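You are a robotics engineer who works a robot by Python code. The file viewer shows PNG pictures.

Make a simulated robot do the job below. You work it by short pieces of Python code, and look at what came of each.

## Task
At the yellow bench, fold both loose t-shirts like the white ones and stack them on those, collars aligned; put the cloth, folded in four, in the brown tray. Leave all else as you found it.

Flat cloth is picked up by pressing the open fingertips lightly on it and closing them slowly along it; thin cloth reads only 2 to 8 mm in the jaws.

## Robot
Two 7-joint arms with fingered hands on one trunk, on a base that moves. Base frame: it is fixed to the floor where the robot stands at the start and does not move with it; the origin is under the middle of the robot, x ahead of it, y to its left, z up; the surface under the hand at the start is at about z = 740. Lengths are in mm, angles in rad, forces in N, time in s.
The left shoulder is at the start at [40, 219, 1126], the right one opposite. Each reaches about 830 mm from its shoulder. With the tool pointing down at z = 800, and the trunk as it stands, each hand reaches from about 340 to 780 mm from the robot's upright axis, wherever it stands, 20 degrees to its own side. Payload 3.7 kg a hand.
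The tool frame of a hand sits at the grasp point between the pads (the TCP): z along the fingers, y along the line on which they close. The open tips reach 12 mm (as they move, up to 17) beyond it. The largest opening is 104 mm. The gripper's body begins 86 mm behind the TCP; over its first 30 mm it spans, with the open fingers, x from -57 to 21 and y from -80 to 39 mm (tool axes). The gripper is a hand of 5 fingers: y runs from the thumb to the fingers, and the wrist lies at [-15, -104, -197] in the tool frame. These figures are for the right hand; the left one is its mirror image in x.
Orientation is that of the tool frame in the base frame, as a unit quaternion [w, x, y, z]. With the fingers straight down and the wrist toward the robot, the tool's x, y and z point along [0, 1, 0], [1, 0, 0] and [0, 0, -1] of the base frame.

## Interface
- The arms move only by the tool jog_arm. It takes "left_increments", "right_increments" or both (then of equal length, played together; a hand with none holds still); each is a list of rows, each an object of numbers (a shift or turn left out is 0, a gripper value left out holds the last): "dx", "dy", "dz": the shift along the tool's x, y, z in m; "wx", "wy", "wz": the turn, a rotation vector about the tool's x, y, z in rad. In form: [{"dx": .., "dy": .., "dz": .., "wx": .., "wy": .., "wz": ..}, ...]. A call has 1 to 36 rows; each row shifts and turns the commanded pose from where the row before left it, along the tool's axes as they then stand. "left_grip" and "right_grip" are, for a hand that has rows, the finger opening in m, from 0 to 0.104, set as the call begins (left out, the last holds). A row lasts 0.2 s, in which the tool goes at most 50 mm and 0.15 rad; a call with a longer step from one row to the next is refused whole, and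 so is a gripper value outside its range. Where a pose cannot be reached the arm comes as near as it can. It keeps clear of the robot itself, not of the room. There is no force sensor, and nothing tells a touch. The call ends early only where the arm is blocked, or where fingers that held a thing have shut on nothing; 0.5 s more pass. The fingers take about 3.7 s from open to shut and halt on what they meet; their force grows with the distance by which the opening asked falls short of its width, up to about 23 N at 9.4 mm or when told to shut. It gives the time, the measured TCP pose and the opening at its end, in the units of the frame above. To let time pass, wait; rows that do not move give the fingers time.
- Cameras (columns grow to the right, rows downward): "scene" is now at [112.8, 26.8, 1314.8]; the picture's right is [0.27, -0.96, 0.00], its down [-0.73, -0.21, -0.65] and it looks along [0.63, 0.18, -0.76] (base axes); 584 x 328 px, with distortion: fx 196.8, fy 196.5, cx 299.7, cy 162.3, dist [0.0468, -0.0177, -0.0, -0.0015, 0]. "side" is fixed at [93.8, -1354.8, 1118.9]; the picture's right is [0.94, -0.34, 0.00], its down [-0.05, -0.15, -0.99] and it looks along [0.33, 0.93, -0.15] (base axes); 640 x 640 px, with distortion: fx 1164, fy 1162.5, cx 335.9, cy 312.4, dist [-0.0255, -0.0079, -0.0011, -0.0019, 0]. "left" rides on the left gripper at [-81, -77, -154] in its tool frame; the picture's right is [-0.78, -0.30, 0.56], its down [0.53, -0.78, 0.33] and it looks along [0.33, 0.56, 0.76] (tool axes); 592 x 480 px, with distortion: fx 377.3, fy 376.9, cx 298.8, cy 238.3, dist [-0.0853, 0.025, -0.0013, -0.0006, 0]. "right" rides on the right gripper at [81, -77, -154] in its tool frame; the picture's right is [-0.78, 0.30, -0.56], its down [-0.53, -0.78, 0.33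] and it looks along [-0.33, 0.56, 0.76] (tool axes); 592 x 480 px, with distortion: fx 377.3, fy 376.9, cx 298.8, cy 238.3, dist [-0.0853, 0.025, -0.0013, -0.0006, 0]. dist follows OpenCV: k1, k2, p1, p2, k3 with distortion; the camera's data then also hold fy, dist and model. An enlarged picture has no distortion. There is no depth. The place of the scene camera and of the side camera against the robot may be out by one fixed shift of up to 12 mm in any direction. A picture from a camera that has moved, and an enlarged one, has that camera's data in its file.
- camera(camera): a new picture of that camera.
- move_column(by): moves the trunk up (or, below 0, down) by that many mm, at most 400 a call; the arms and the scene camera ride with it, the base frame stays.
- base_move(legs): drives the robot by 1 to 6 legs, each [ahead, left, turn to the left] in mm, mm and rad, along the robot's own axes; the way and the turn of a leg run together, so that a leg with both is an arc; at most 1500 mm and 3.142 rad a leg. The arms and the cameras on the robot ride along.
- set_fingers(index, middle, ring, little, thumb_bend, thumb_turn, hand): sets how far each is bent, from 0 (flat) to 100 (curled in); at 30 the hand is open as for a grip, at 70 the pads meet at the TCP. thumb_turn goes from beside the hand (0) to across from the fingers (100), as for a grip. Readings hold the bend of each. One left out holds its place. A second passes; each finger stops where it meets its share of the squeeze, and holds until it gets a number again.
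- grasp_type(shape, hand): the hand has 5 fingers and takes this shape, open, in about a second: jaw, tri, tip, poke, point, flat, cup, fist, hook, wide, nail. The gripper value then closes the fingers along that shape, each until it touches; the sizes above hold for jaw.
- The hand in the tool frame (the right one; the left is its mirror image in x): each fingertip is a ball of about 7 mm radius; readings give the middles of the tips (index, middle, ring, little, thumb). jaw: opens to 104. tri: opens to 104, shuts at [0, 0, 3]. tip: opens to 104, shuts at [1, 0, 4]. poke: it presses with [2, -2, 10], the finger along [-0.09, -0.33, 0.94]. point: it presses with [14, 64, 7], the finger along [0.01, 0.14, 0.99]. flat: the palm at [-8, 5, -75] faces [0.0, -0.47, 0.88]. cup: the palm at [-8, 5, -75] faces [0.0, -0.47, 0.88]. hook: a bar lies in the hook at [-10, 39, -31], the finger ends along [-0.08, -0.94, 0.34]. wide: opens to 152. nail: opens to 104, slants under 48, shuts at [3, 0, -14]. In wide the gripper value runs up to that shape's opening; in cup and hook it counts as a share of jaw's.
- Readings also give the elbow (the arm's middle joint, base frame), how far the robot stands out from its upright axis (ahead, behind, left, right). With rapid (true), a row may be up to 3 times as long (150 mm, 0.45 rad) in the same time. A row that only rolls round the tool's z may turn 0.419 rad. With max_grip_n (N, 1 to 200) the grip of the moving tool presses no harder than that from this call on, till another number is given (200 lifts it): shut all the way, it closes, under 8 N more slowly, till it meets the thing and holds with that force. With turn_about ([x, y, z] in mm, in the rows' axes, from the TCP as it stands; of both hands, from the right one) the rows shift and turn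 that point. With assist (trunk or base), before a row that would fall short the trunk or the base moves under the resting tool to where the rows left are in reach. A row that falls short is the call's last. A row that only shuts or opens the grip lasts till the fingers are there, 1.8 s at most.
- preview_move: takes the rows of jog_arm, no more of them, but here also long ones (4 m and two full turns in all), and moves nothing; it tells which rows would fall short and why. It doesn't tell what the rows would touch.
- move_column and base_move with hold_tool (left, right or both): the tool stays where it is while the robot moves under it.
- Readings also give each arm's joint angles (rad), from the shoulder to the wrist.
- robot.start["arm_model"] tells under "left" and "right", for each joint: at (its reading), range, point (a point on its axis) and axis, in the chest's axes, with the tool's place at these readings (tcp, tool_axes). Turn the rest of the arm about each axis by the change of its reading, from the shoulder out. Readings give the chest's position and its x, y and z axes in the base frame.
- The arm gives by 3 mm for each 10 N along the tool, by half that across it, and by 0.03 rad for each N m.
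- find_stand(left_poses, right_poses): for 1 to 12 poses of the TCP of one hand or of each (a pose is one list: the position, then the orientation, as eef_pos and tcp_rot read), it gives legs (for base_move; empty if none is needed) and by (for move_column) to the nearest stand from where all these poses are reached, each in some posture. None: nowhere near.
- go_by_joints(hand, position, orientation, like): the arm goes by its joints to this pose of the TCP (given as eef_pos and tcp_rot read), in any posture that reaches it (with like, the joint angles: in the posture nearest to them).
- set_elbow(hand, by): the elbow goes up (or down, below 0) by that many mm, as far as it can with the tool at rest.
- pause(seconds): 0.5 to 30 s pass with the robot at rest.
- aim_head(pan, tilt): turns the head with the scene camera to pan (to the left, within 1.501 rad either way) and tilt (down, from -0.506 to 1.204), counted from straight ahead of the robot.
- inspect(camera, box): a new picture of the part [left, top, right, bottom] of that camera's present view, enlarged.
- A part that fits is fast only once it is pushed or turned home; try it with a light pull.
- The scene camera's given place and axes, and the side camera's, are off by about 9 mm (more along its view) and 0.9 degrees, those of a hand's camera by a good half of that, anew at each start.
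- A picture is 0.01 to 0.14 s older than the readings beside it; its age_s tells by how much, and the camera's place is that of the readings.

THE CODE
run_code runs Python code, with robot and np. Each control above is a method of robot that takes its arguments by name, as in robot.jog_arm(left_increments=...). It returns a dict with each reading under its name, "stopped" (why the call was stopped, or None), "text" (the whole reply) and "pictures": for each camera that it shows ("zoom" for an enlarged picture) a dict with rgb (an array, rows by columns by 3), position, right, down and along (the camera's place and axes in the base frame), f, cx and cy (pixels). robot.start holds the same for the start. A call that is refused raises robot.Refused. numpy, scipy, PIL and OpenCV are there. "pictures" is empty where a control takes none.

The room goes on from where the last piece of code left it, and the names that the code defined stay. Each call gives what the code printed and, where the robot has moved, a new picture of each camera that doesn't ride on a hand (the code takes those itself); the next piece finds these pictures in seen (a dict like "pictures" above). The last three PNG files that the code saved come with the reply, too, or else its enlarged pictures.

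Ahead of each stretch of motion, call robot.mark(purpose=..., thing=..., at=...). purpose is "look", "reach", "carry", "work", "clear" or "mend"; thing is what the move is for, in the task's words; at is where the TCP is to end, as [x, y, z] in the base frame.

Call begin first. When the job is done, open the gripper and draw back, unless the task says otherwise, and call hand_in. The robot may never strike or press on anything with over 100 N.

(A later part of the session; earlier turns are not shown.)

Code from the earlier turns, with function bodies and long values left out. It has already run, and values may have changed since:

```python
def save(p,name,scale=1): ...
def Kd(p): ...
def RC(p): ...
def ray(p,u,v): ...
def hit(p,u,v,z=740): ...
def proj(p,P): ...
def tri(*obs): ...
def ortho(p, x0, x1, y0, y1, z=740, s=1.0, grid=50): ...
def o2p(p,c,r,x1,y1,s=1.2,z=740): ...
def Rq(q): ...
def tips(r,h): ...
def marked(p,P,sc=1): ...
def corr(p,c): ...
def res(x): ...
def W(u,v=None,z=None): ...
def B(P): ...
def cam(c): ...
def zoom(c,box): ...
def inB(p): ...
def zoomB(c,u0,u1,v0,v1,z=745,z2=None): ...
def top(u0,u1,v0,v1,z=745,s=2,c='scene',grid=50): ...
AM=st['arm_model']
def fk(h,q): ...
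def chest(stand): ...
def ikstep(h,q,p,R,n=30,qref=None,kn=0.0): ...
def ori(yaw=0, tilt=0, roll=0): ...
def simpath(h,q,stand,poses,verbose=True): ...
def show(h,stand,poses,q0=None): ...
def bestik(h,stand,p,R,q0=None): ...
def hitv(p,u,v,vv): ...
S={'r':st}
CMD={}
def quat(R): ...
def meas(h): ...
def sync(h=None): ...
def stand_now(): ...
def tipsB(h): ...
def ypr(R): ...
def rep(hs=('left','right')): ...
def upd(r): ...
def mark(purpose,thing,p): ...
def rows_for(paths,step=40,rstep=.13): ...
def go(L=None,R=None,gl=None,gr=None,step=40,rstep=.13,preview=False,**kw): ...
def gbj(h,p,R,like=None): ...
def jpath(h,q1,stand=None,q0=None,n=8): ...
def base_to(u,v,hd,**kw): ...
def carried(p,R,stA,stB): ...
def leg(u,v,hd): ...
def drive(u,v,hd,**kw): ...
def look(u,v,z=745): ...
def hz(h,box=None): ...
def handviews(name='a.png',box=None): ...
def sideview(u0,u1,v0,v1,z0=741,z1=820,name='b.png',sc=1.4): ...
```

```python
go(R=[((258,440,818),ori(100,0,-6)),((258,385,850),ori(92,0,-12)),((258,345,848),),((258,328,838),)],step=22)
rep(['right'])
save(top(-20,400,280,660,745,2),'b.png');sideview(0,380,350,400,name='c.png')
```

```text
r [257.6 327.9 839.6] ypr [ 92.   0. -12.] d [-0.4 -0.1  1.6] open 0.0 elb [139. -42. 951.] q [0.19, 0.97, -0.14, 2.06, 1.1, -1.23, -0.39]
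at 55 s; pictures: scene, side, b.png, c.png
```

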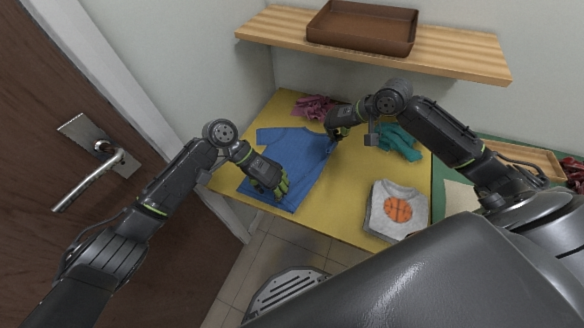

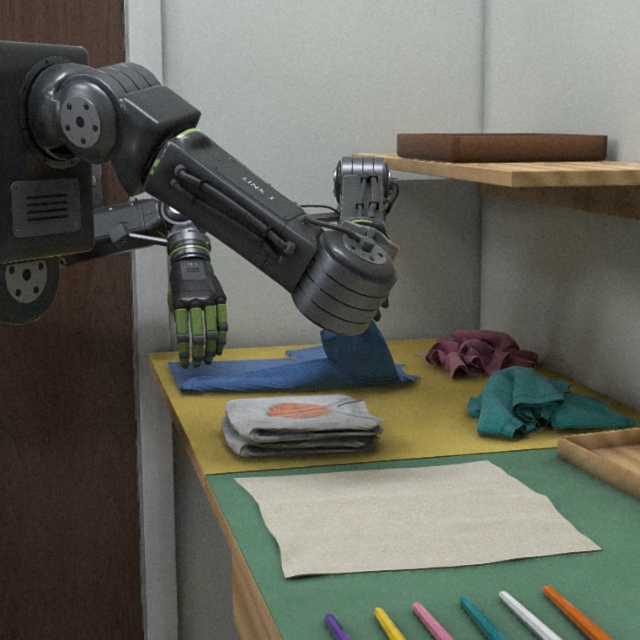

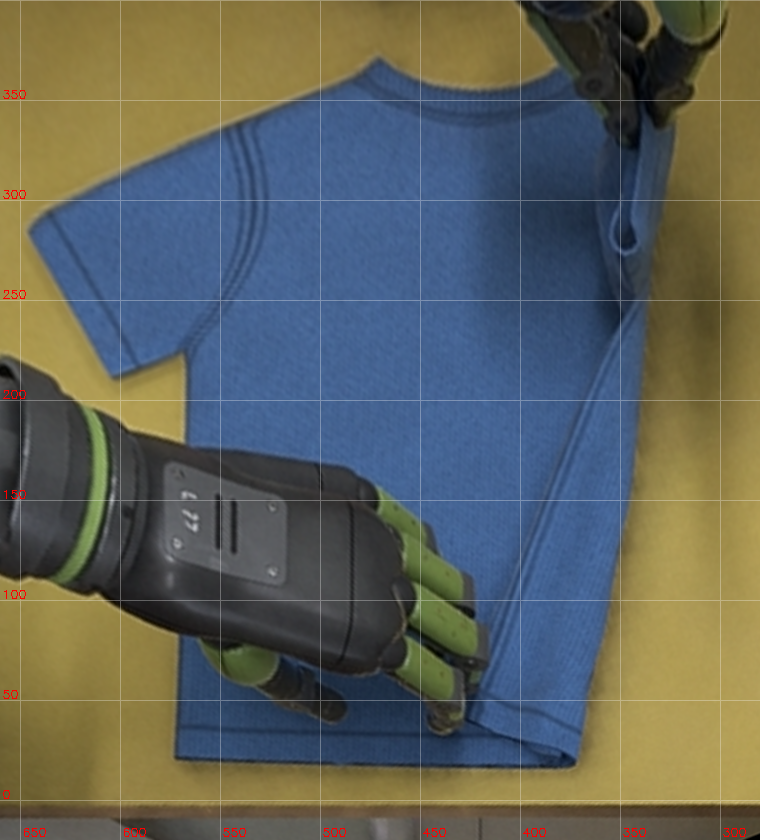

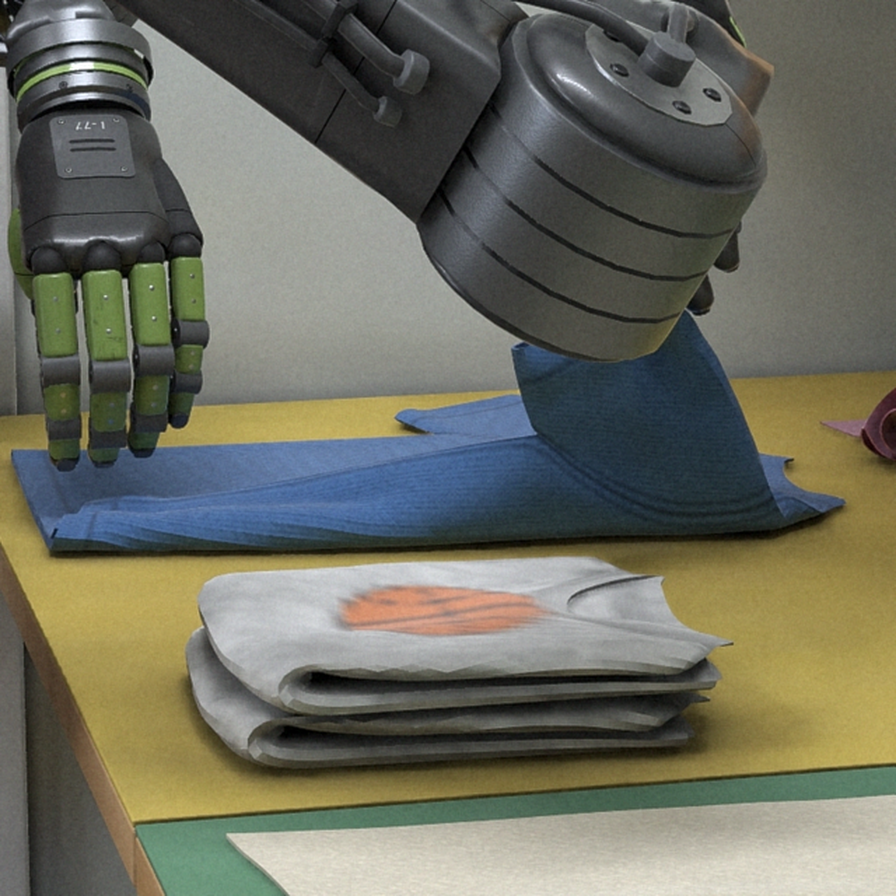

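```python
go(R=[((257,368,832),),((256,415,800),ori(100,0,-5)),((255,446,765),ori(105))],step=20)
save(top(-20,400,280,660,745,2),'b.png');save(hz('right'),'a.png',1.4)
```

```text
at 57 s; pictures: scene, side, b.png, a.png
```

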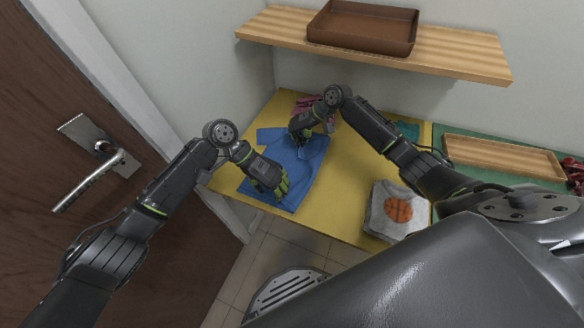

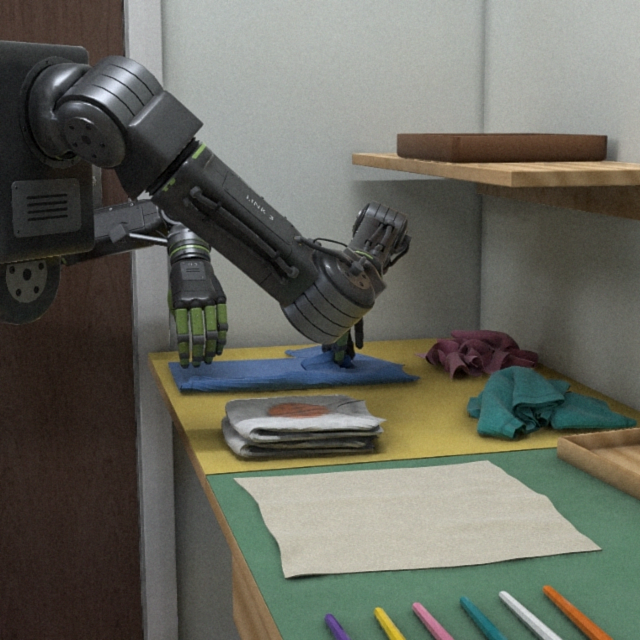

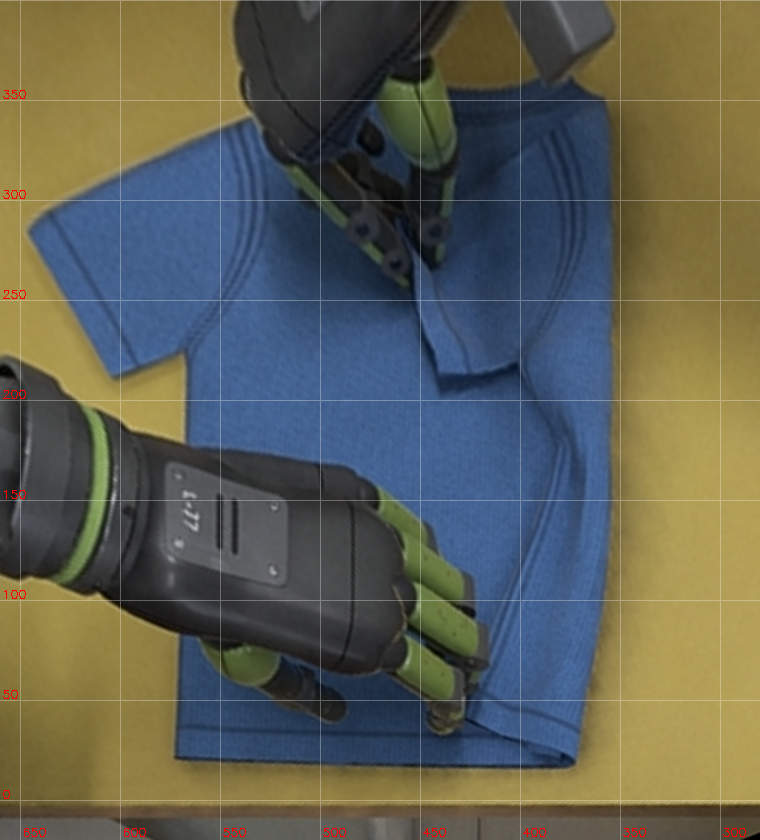

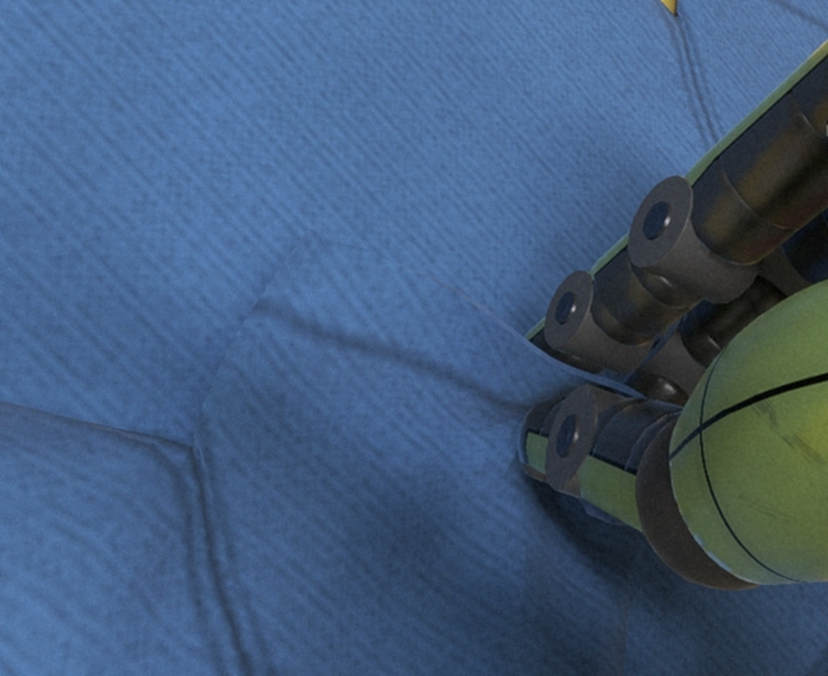

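```python
go(R=[((259,453,760),)],step=6)
go(R=[((256,467,760),)]+[((256,467,760),)],gr=30,step=3)
mark('clear','blue t-shirt',(255,560,800))
go(R=[((255,485,775),),((250,560,805),ori(80))],step=[12,30])
save(top(-20,400,280,660,747,2),'b.png');sideview(0,380,350,400,name='c.png');save(zoomB('scene',0,380,340,480,747),'a.png',1.7)
```

```text
at 61 s; pictures: scene, side, b.png, c.png, a.png
```

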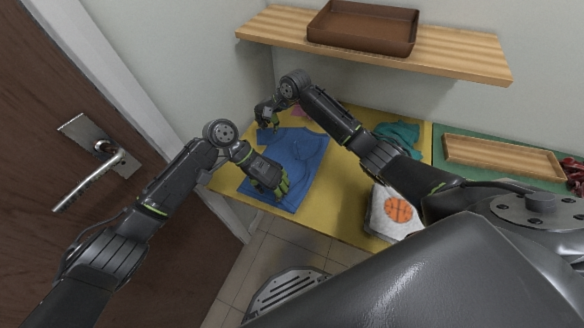

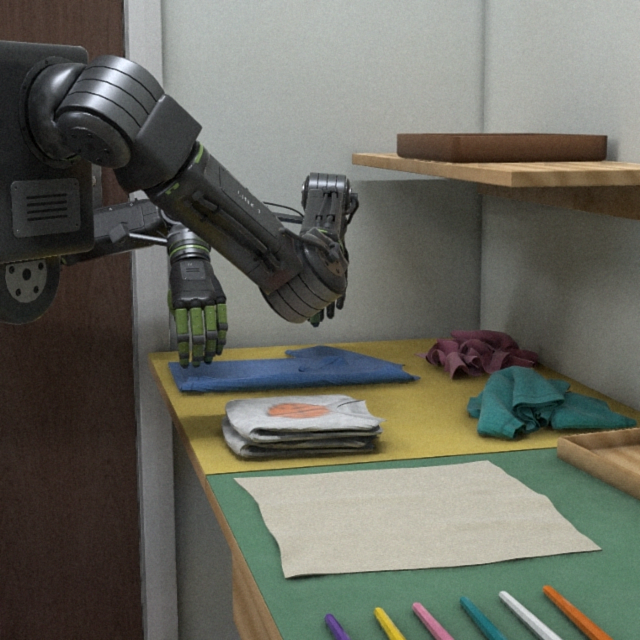

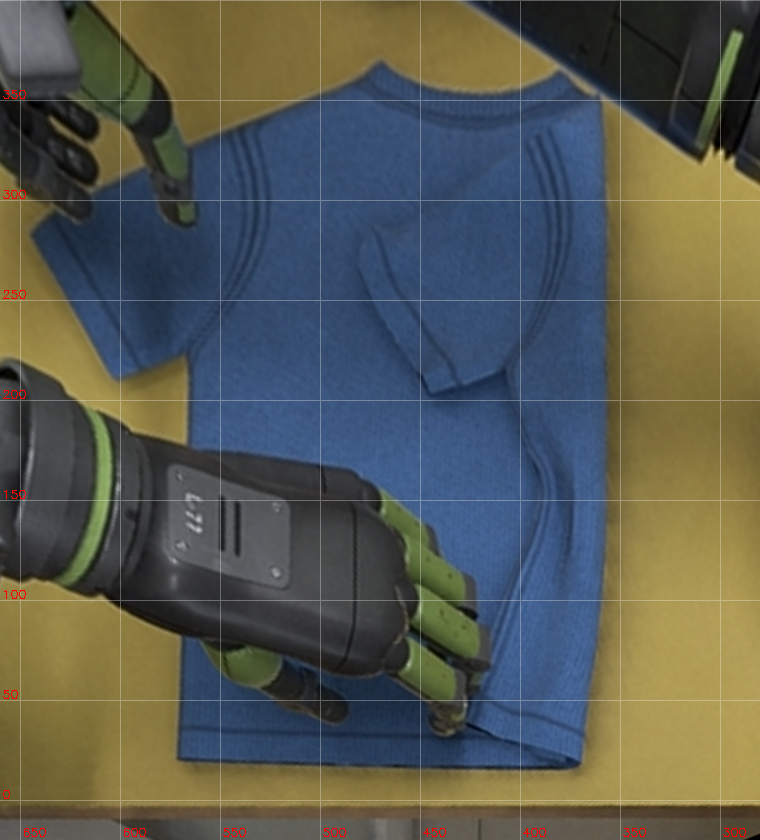

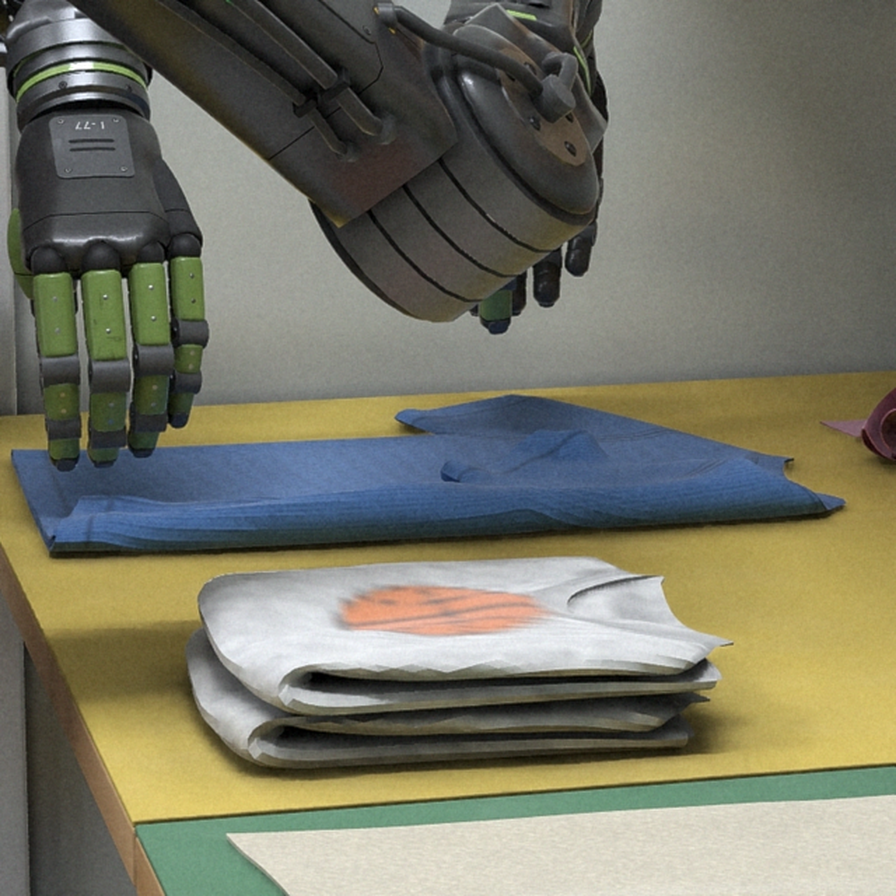

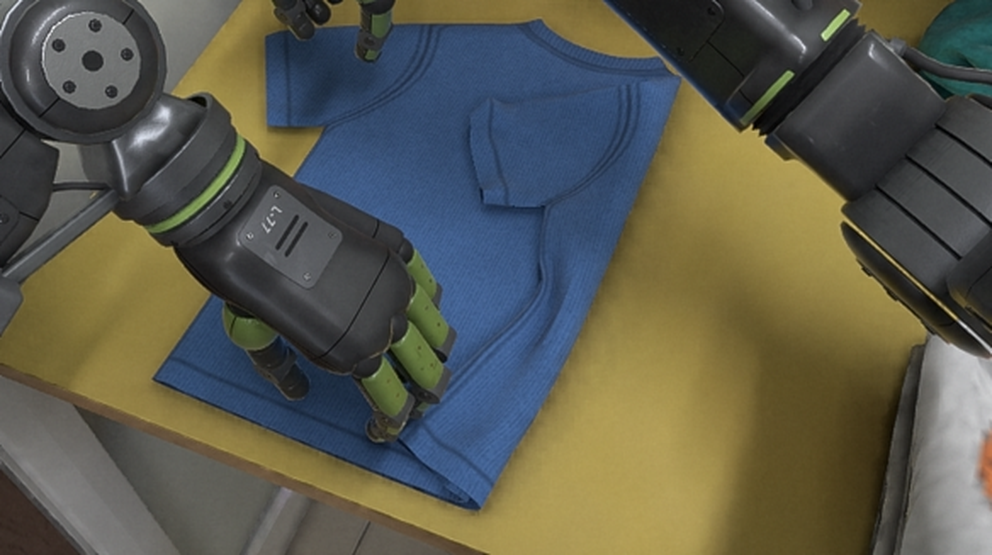

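```python
go(L=[((40,470,800),ori(-30)),((40,490,800),ori(30)),((38,545,795),ori(80)),((36,555,755),),((36,480,765),ori(90))],preview=True)
go(R=[((252,612,790),ori(105)),((252,612,750),),((252,500,850),ori(90,0,-10)),((255,400,765),ori(75))],preview=True)
mark('reach','blue t-shirt',(38,555,756))
go(L=[((40,465,800),ori(-40)),((40,475,800),ori(10))],gl=26,rstep=.14);rep(['left'])
```

```text
29 rows: every row is in reach
13 rows: every row is in reach
l [ 40.3 474.2 801. ] ypr [10.  0. -0.] d [ 0.3 -0.8  1. ] open 24.6 elb [-310.  558.  858.] q [0.52, 0.18, -0.92, 2.03, 0.29, -1.56, 0.48]
at 64 s; pictures: scene, side
```

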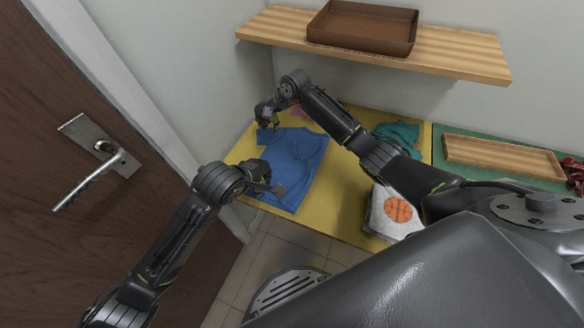

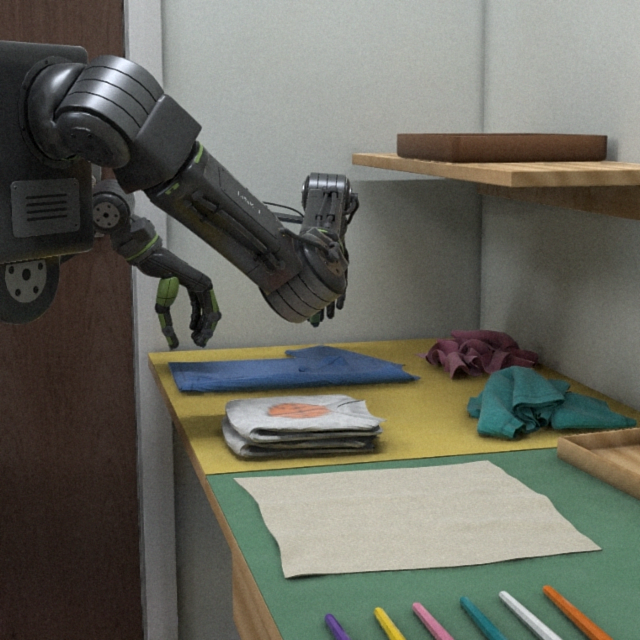

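```python
go(L=[((42,540,795),ori(85)),((42,560,764),)],R=[((256,610,785),ori(105)),((257,616,760),)],gr=26,step=[25,10])
rep()
for h in('left','right'):print(tipsB(h))
handviews()
save(np.hstack([ortho(inB(cam('left')),-20,150,490,660,744,3),ortho(inB(cam('right')),170,340,520,690,744,3)]),'c.png')
```

```text
STOPPED stopped in row 1 (left hand): the arm was blocked; the commanded pose is now the measured one
time: 65.7
left_eef_pos: [453.7, 290.5, 800.1]
left_tcp_rot: [0.0, 0.679, 0.734, 0.0]
left_opening: 24.6
left_shape: jaw
left_bend: [60.0, 61.0, 60.0, 60.0, 61.0, 100.0]
left_fingertips: [[-5.6, 19.9, 3.8], [10.5, 20.0, 4.7], [28.2, 19.9, 0.2], [42.4, 22.1, -12.1], [0.3, -20.7, 3.2]]
left_joint angles: [0.902, 0.361, -1.333, 2.025, 0.494, -1.382, 0.887]
left_elbow: [138.0, 499.0, 942.0]
right_eef_pos: [669.9, 358.9, 806.5]
right_tcp_rot: [0.002, 0.135, 0.991, 0.001]
right_opening: 28.3
right_shape: jaw
right_bend: [58.0, 58.0, 59.0, 59.0, 59.0, 100.0]
right_fingertips: [[6.1, 21.9, 4.1], [-10.
Traceback (most recent call last):
  File "code35", line 2, in <module>
    go(L=[((42,540,795),ori(85)),((42,560,764),)],R=[((256,610,785),ori(105)),((257,616,760),)],gr=26,step=[25,10])
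    ~~^^^^^^^^^^^^^^^^^^^^^^^^^^^^^^^^^^^^^^^^^^^^^^^^^^^^^^^^^^^^^^^^^^^^^^^^^^^^^^^^^^^^^^^^^^^^^^^^^^^^^^^^^^^^^
  File "code13", line 49, in go
    print('STOPPED',r['stopped']);print(r['text'][:600]);sync();raise RuntimeError('stopped')
                                                                ^^^^^^^^^^^^^^^^^^^^^^^^^^^^^
RuntimeError: stopped
at 66 s; pictures: scene, side
```

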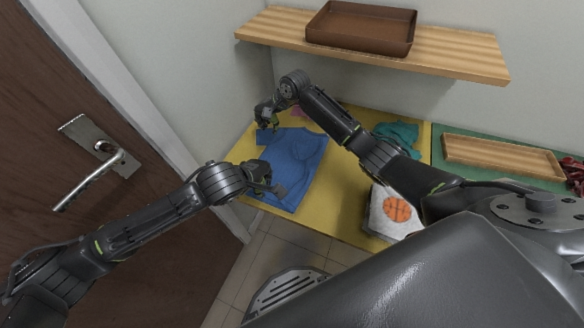

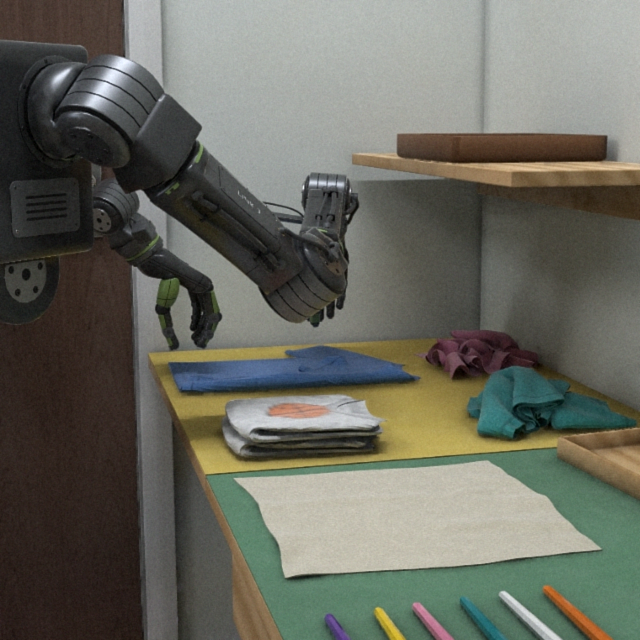

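```python
print(S['last']['text'])
mark('mend','blue t-shirt',CMD['left'][0])
upd(robot.set_elbow(hand='left',by=-70));sync();rep()
def elbow_circle(h,stand,p,R):
    c,Rc=chest(stand);_,_,pts,_=fk(h,AM[h]['at'])
    sh=Rc@pts[1]+c;l1=np.linalg.norm(pts[3]-pts[1]);l2=np.linalg.norm(pts[5]-pts[3])
    w=np.array(p,float)+R@np.array([15 if h=='left' else -15,-104,-197]);d=np.linalg.norm(w-sh);n=(w-sh)/d
    a=(l1*l1-l2*l2+d*d)/(2*d);r=np.sqrt(max(0,l1*l1-a*a));return sh+a*n,r,n,d
def worst(stand,poses,h='left'):
    out=[]
    for p,R in poses:
        c,r,n,d=elbow_circle(h,stand,p,R);out.append((round(c[1]+r*np.sqrt(1-n[1]**2)),round(d)))
    return out
LP=[((40,474,800),ori(10)),((42,510,795),ori(50)),((42,560,755),ori(85)),((42,480,765),ori(90))]
RP=[((257,616,752),ori(105)),((257,500,850),ori(90,0,-10)),((257,400,760),ori(75))]
for sd_ in[stand_now(),(-250,170,60,1126),(-260,170,55,1126),(-250,150,65,1126),(-240,150,60,1126)]:
    print(np.array(sd_),worst(sd_,LP),worst(sd_,RP,'right'))
```

```text
time: 65.7
left_eef_pos: [453.7, 290.5, 800.1]
left_tcp_rot: [0.0, 0.679, 0.734, 0.0]
left_opening: 24.6
left_shape: jaw
left_bend: [60.0, 61.0, 60.0, 60.0, 61.0, 100.0]
left_fingertips: [[-5.6, 19.9, 3.8], [10.5, 20.0, 4.7], [28.2, 19.9, 0.2], [42.4, 22.1, -12.1], [0.3, -20.7, 3.2]]
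left_joint angles: [0.902, 0.361, -1.333, 2.025, 0.494, -1.382, 0.887]
left_elbow: [138.0, 499.0, 942.0]
right_eef_pos: [669.9, 358.9, 806.5]
right_tcp_rot: [0.002, 0.135, 0.991, 0.001]
right_opening: 28.3
right_shape: jaw
right_bend: [58.0, 58.0, 59.0, 59.0, 59.0, 100.0]
right_fingertips: [[6.1, 21.9, 4.1], [-10.8, 21.8, 4.3], [-28.0, 22.1, -0.1], [-43.3, 24.3, -12.2], [0.3, -22.7, 3.6]]
right_joint angles: [0.778, 0.358, -0.564, 1.381, 0.749, -1.262, -0.136]
right_elbow: [530.9, 1.9, 924.0]
left joints allow a turn about the tool's z of: [3.665, -0.873]
right joints allow a turn about the tool's z of: [2.269, -1.047]
trunk travel left (down, up): [-363.0, 109.0]
robot x, y, heading: [123.8, 78.1, 0.701]
stands out: [660.0, 370.0, 370.0, 400.0]
chest position: [126.2, 75.2, 1125.3]
chest axes: [[0.7661, 0.6428, 0.0002], [-0.6428, 0.7661, 0.0032], [0.0019, -0.0026, 1.0]]
head pan, tilt: [-0.403, 0.944]
stopped in row 1 (left hand): the arm was blocked; the commanded pose is now the measured one
STOPPED stopped (left hand): the arm was blocked; the commanded pose is now the measured one
l [ 37.4 467.1 795. ] ypr [ 9. -1. -0.] d [0. 0. 0.] open 24.6 elb [-295.  645.  939.] q [0.89, 0.36, -1.34, 2.02, 0.49, -1.38, 0.88]
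r [248.4 560.8 806.1] ypr [80.  0. -0.] d [0. 0. 0.] open 28.3 elb [145. 191. 924.] q [0.78, 0.36, -0.56, 1.38, 0.75, -1.26, -0.14]
[-265.4  226.6   45.7 1125.4] [(685, 360), (661, 384), (638, 451), (594, 454)] [(371, 593), (416, 442), (403, 416)]
[-250  170   60 1126] [(607, 410), (590, 426), (561, 493), (533, 481)] [(387, 573), (411, 419), (405, 389)]
[-260  170   55 1126] [(620, 402), (602, 419), (574, 487), (543, 476)] [(351, 597), (392, 444), (385, 411)]
[-250  150   65 1126] [(573, 435), (558, 448), (526, 515), (503, 497)] [(388, 570), (409, 416), (405, 385)]
[-240  150   60 1126] [(593, 410), (578, 424), (551, 491), (526, 474)] [(366, 582), (390, 427), (388, 392)]
at 66 s; pictures: scene, side
```

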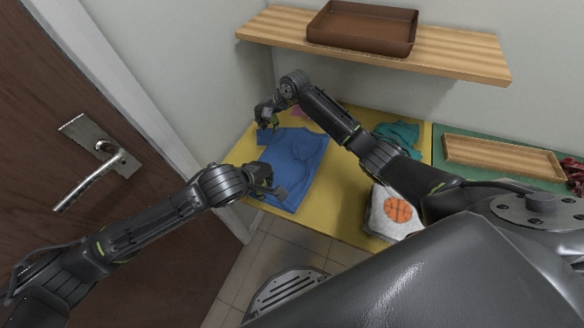

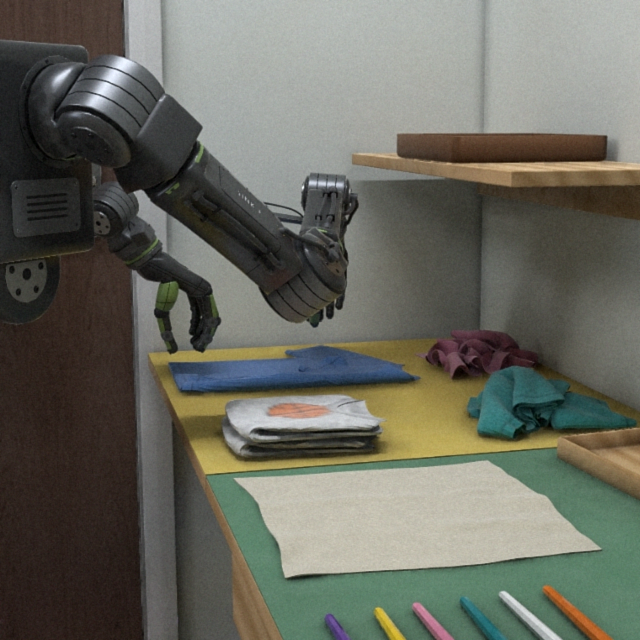

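```python
s_=stand_now();drive(s_[0],s_[1]-55,s_[2]);rep()
print(S['r']['chest axes'])
```

```text
stand [-262.8  173.1   45.3 1125.4] None [670.0, 370.0, 370.0, 400.0]
l [ 40.3 412.4 794.9] ypr [ 9. -1. -0.] d [0. 0. 0.] open 24.6 elb [-292.  591.  939.] q [0.89, 0.36, -1.34, 2.02, 0.49, -1.38, 0.88]
r [251.4 505.3 805.7] ypr [80.  0. -0.] d [0. 0. 0.] open 28.3 elb [148. 135. 923.] q [0.78, 0.36, -0.56, 1.39, 0.75, -1.26, -0.14]
[[0.7659, 0.643, -0.0019], [-0.643, 0.7659, 0.0009], [0.002, 0.0005, 1.0]]
at 68 s; pictures: scene, side
```

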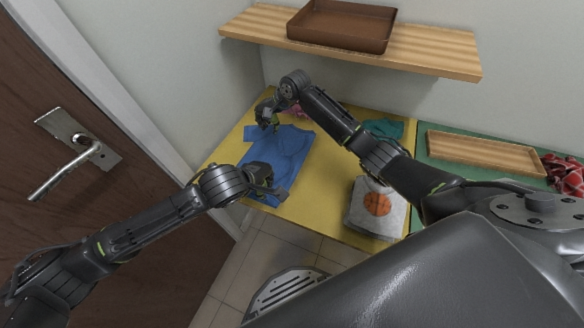

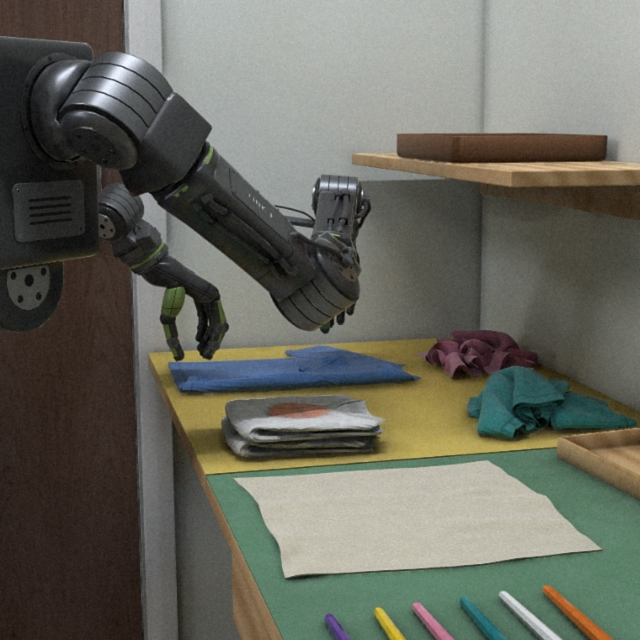

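```python
mark('reach','blue t-shirt',(42,560,764))
drive(-243,160,62,hold_tool='right');rep()
look(150,480)
go(L=[((42,540,795),ori(85)),((42,560,764),)],R=[((256,610,785),ori(105)),((257,616,760),)],preview=True)
```

```text
stand [-238.6  160.7   62.1 1125.6] None [600.0, 370.0, 370.0, 490.0]
l [-16.6 476.9 795.3] ypr [26. -0. -0.] d [0. 0. 0.] open 24.6 elb [-386.  552.  939.] q [0.89, 0.36, -1.34, 2.02, 0.49, -1.38, 0.88]
r [252.6 504.6 806.3] ypr [80. -0.  0.] d [0. 0. 0.] open 28.3 elb [205. 122. 913.] q [0.49, 0.67, -0.35, 1.72, 0.77, -1.29, 0.07]
9 rows: every row is in reach
at 72 s; pictures: scene, side
```

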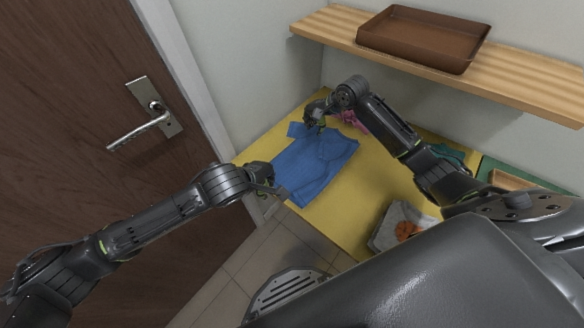

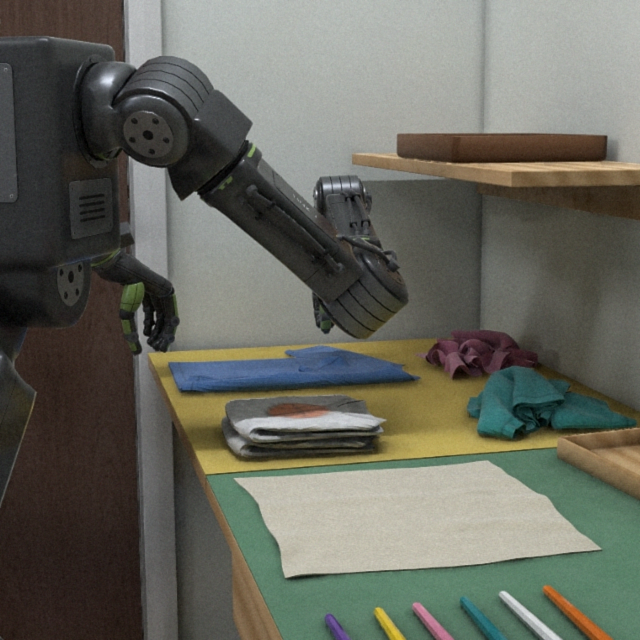

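```python
go(L=[((42,540,795),ori(85)),((42,560,764),)],R=[((256,610,785),ori(105)),((257,616,760),)],gr=26,step=[25,10])
rep()
for h in('left','right'):print(tipsB(h))
handviews()
save(np.hstack([ortho(inB(cam('left')),-20,150,490,660,744,3),ortho(inB(cam('right')),170,340,520,690,744,3)]),'c.png')
```

```text
l [ 42.  560.5 763.6] ypr [85. -0.  0.] d [-0.   0.5 -0.4] open 24.6 elb [-271.  512.  942.] q [0.93, -0.02, -1.34, 1.43, 0.25, -1.76, 1.62]
r [256.4 616.  759.9] ypr [105.  -0.   0.] d [-0.6  0.  -0.1] open 27.6 elb [184. 247. 947.] q [0.86, 0.4, -0.5, 0.96, 1.02, -1.15, -0.68]
[[ 49.3 579.8 759.8]
 [ 33.3 581.3 758.9]
 [ 15.7 582.8 763.5]
 [  1.8 586.3 775.9]
 [ 39.8 539.9 760.4]]
[[245.7 633.8 755.9]
 [262.  638.8 756. ]
 [278.3 642.4 758.8]
 [292.6 648.7 772.6]
 [260.7 596.5 756.4]]
at 75 s; pictures: scene, side, a.png, c.png
```

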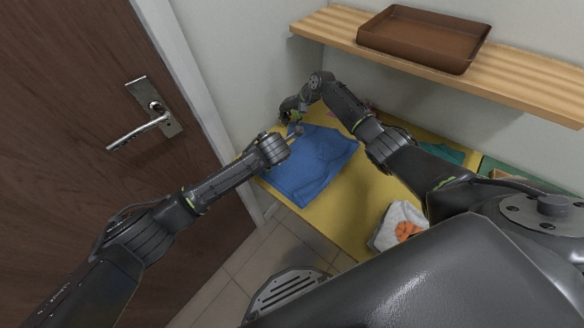

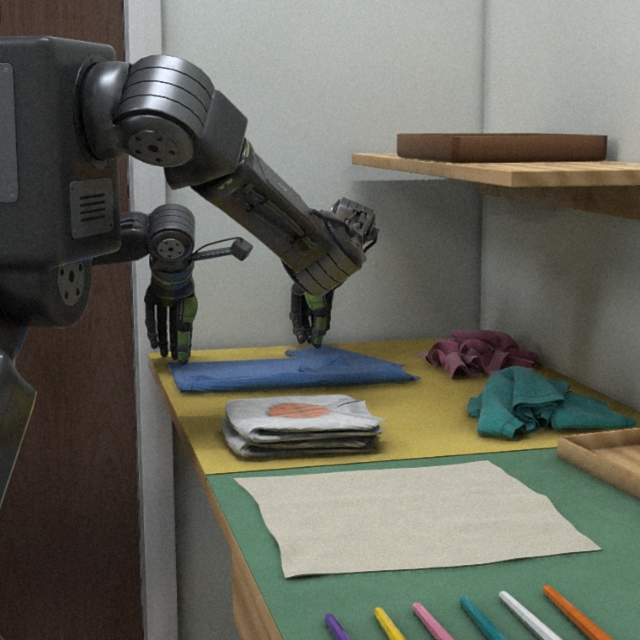

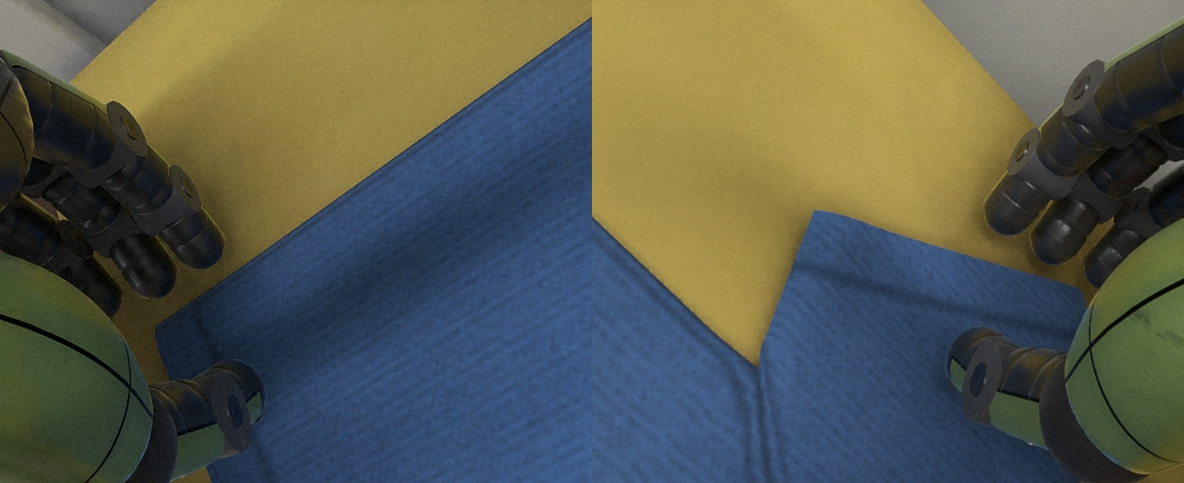

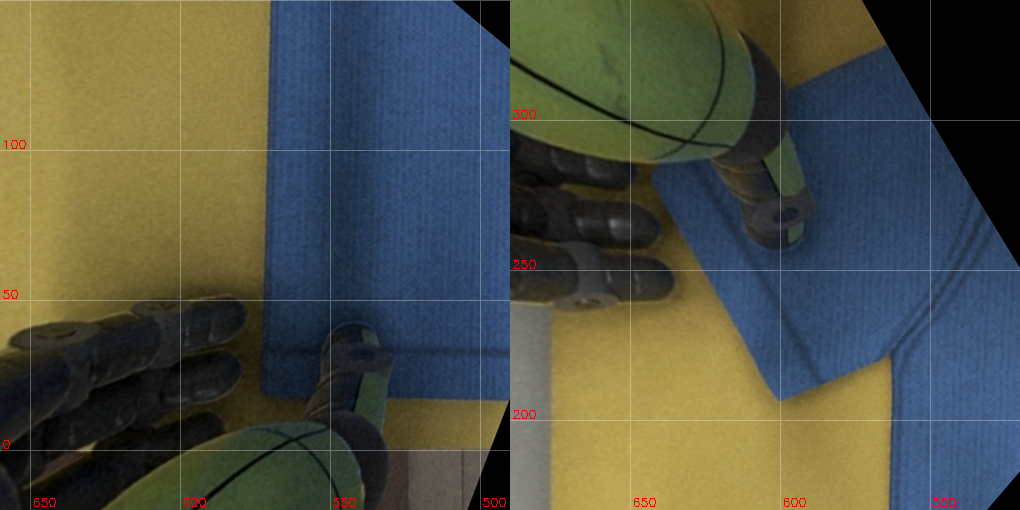

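```python
def touch(h,z0,lim=1.0,dz=1.5,n=5):
    base=meas(h)[0][2]-CMD[h][0][2];p=CMD[h][0].copy()
    for k in range(n):
        p[2]=z0-k*dz;go(**{h[0].upper():[(p.copy(),)]},step=8);e=meas(h)[0][2]-p[2]
        print(h,p[2],round(meas(h)[0][2],1),round(e-base,1))
        if e-base>lim: break
def touch2(zl,zr,lim=1.0,dz=1.5,n=5):
    base={h:meas(h)[0][2]-CMD[h][0][2] for h in CMD};z={'left':zl,'right':zr};todo=['left','right']
    for k in range(n):
        go(**{h[0].upper():[((*CMD[h][0][:2],z[h]),)] for h in todo},step=8)
        for h in list(todo):
            e=meas(h)[0][2]-z[h]-base[h];print(h,z[h],round(meas(h)[0][2],1),round(e,1))
            if e>lim: todo.remove(h)
            z[h]-=dz
        if not todo: break
touch2(755,752)
handviews()
```

```text
left 755 757.3 2.7
right 752 751.6 -0.3
right 750.5 750.7 0.3
right 749.0 751.0 2.1
at 77 s; pictures: scene, side, a.png
```

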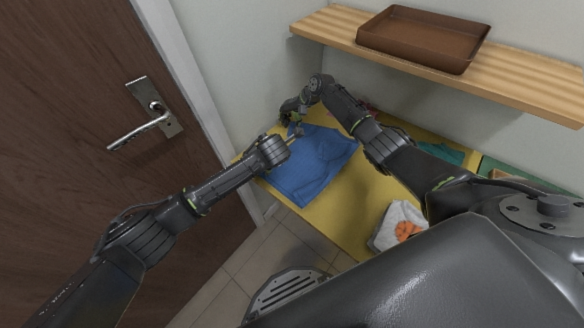

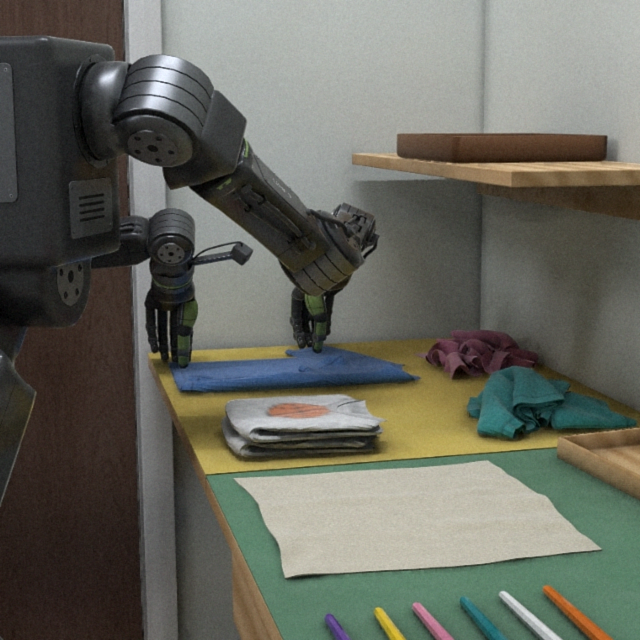

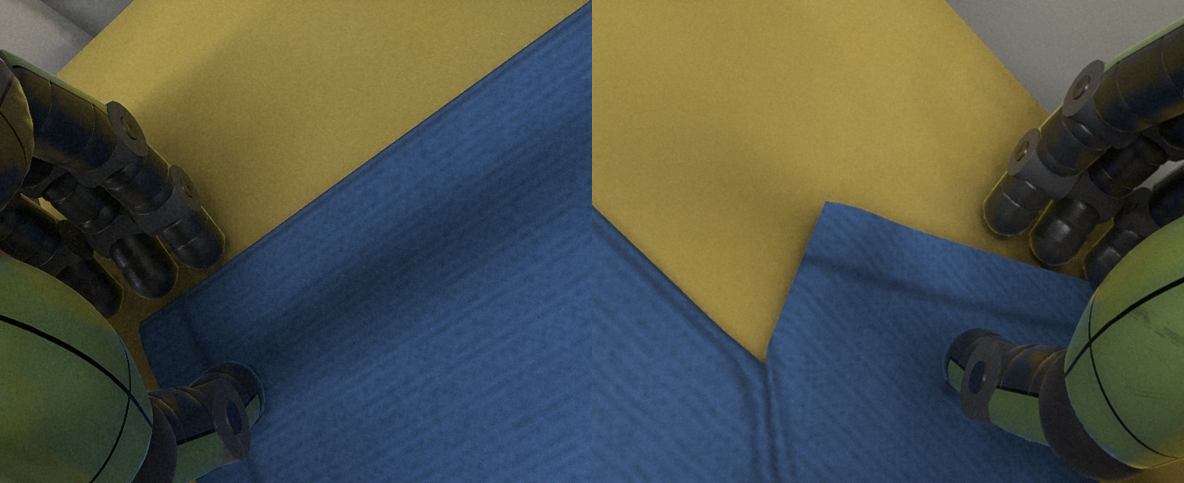

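```python
def yv(h): return CMD[h][1][:,1]
pl=np.array([42,560,757.])-10*yv('left');pr=np.array([257,616,750.3])-11*yv('right')
go(L=[((42,560,757),)],R=[((257,616,750.3),)])
go(L=[(pl,)]*3,R=[(pr,)]*3,gl=0,gr=0,step=2.3)
rep();handviews('c.png')
mark('work','blue t-shirt',(259,395,762))
go(L=[(pl+[0,-5,14],)],R=[(pr+[0,-8,25],)],step=10)
handviews();save(top(-20,400,330,690,745,2),'b.png')
```

```text
l [ 41.9 550.5 758.5] ypr [85.  0.  0.] d [0.8 0.5 1.5] open 0.0 elb [-270.  507.  937.] q [0.92, -0.03, -1.34, 1.43, 0.23, -1.76, 1.64]
r [259.7 605.4 751.8] ypr [105.  -0.   0.] d [-0.2  0.   1.5] open 0.0 elb [186. 238. 941.] q [0.83, 0.42, -0.49, 0.98, 1.03, -1.14, -0.69]
at 82 s; pictures: scene, side, c.png, a.png, b.png
```

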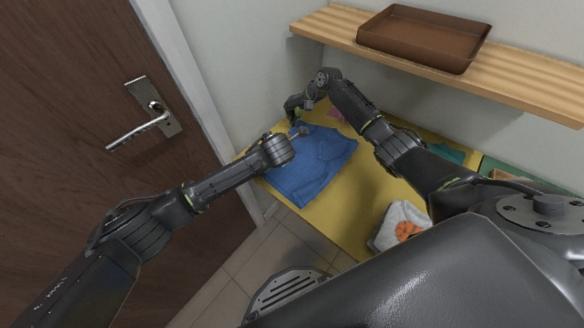

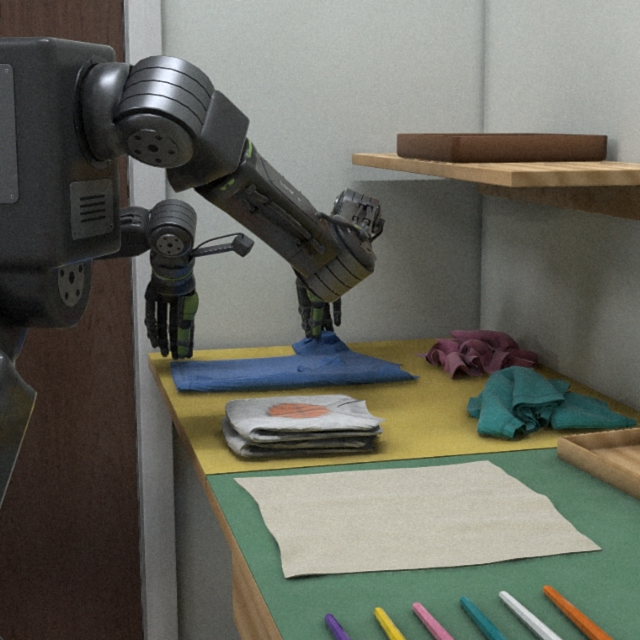

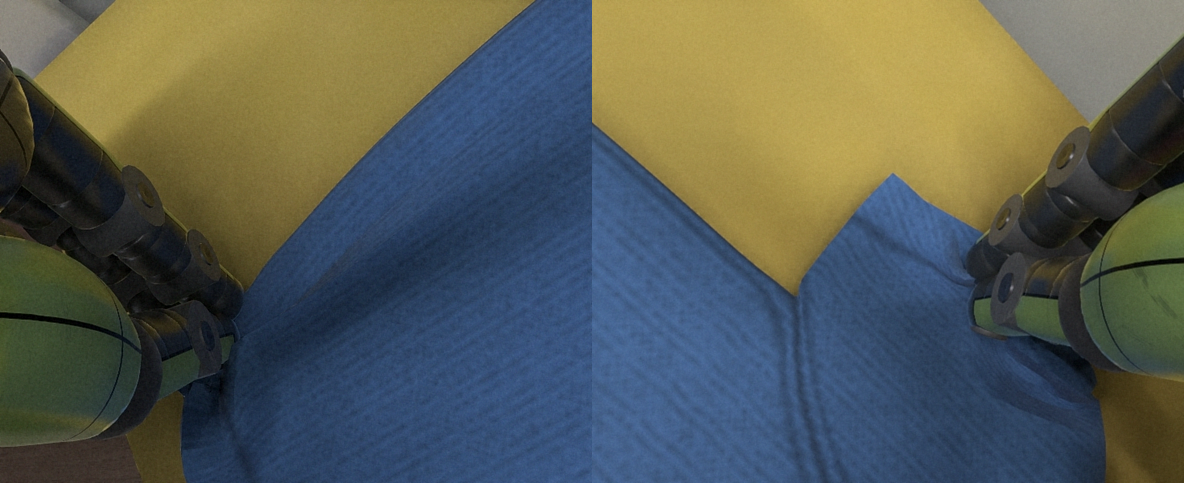

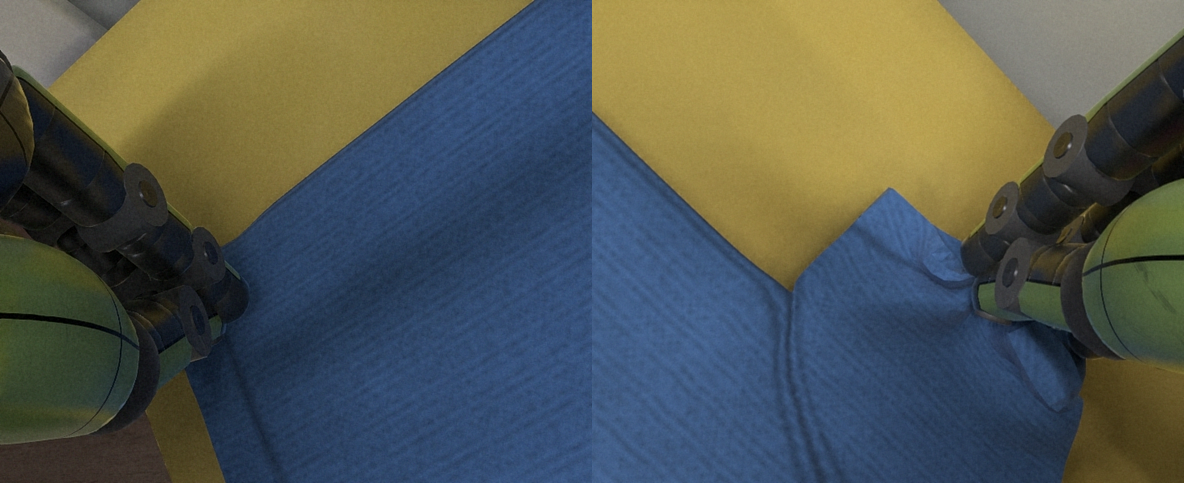

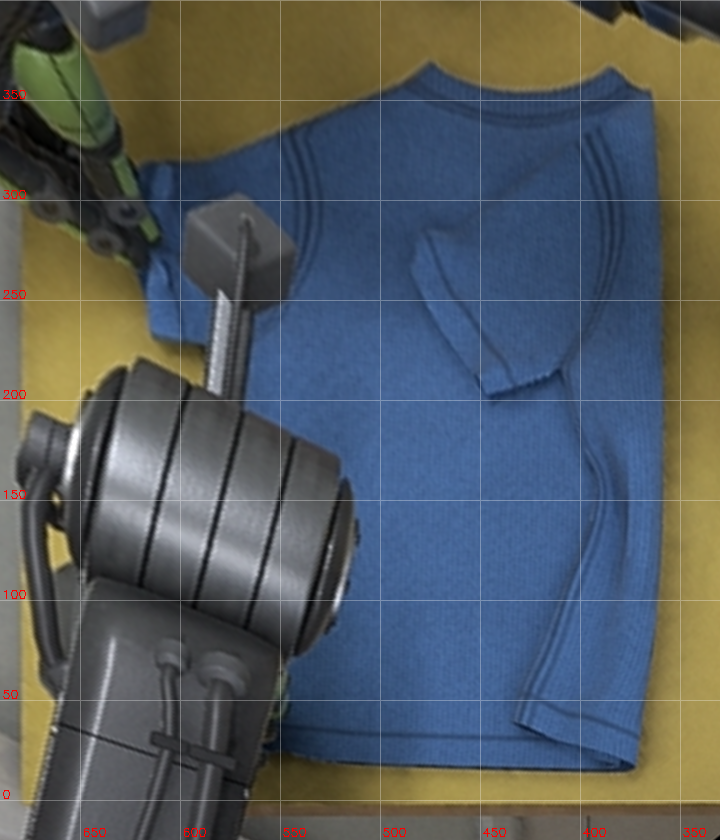

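```python
print(S['r']['left_bend'],S['r']['left_fingertips'],S['r']['right_bend'],S['r']['right_fingertips'])
mark('mend','blue t-shirt',(40,553,756))
go(L=[((40,554,768),ori(88))]*5,gl=33,step=3)
save(ortho(inB(cam('left')),-20,150,490,660,744,3),'c.png');print(tipsB('left'))
```

```text
[70.0, 71.0, 72.0, 72.0, 70.0, 100.0] [[-7.1, 3.4, 3.5], [11.5, 1.7, 3.8], [27.0, -1.2, 0.5], [42.3, 0.5, -12.2], [2.0, 1.3, 0.7]] [68.0, 71.0, 72.0, 72.0, 70.0, 100.0] [[6.6, 6.4, 4.8], [-13.3, 1.4, 5.6], [-27.9, 0.2, 0.1], [-42.6, 1.2, -13.0], [-0.1, -1.4, 3.3]]
[[ 47.1 576.7 763.7]
 [ 30.6 578.1 763.5]
 [ 14.4 578.8 768.4]
 [ -1.8 582.6 779.5]
 [ 39.2 529.5 765.2]]
at 84 s; pictures: scene, side, c.png
```

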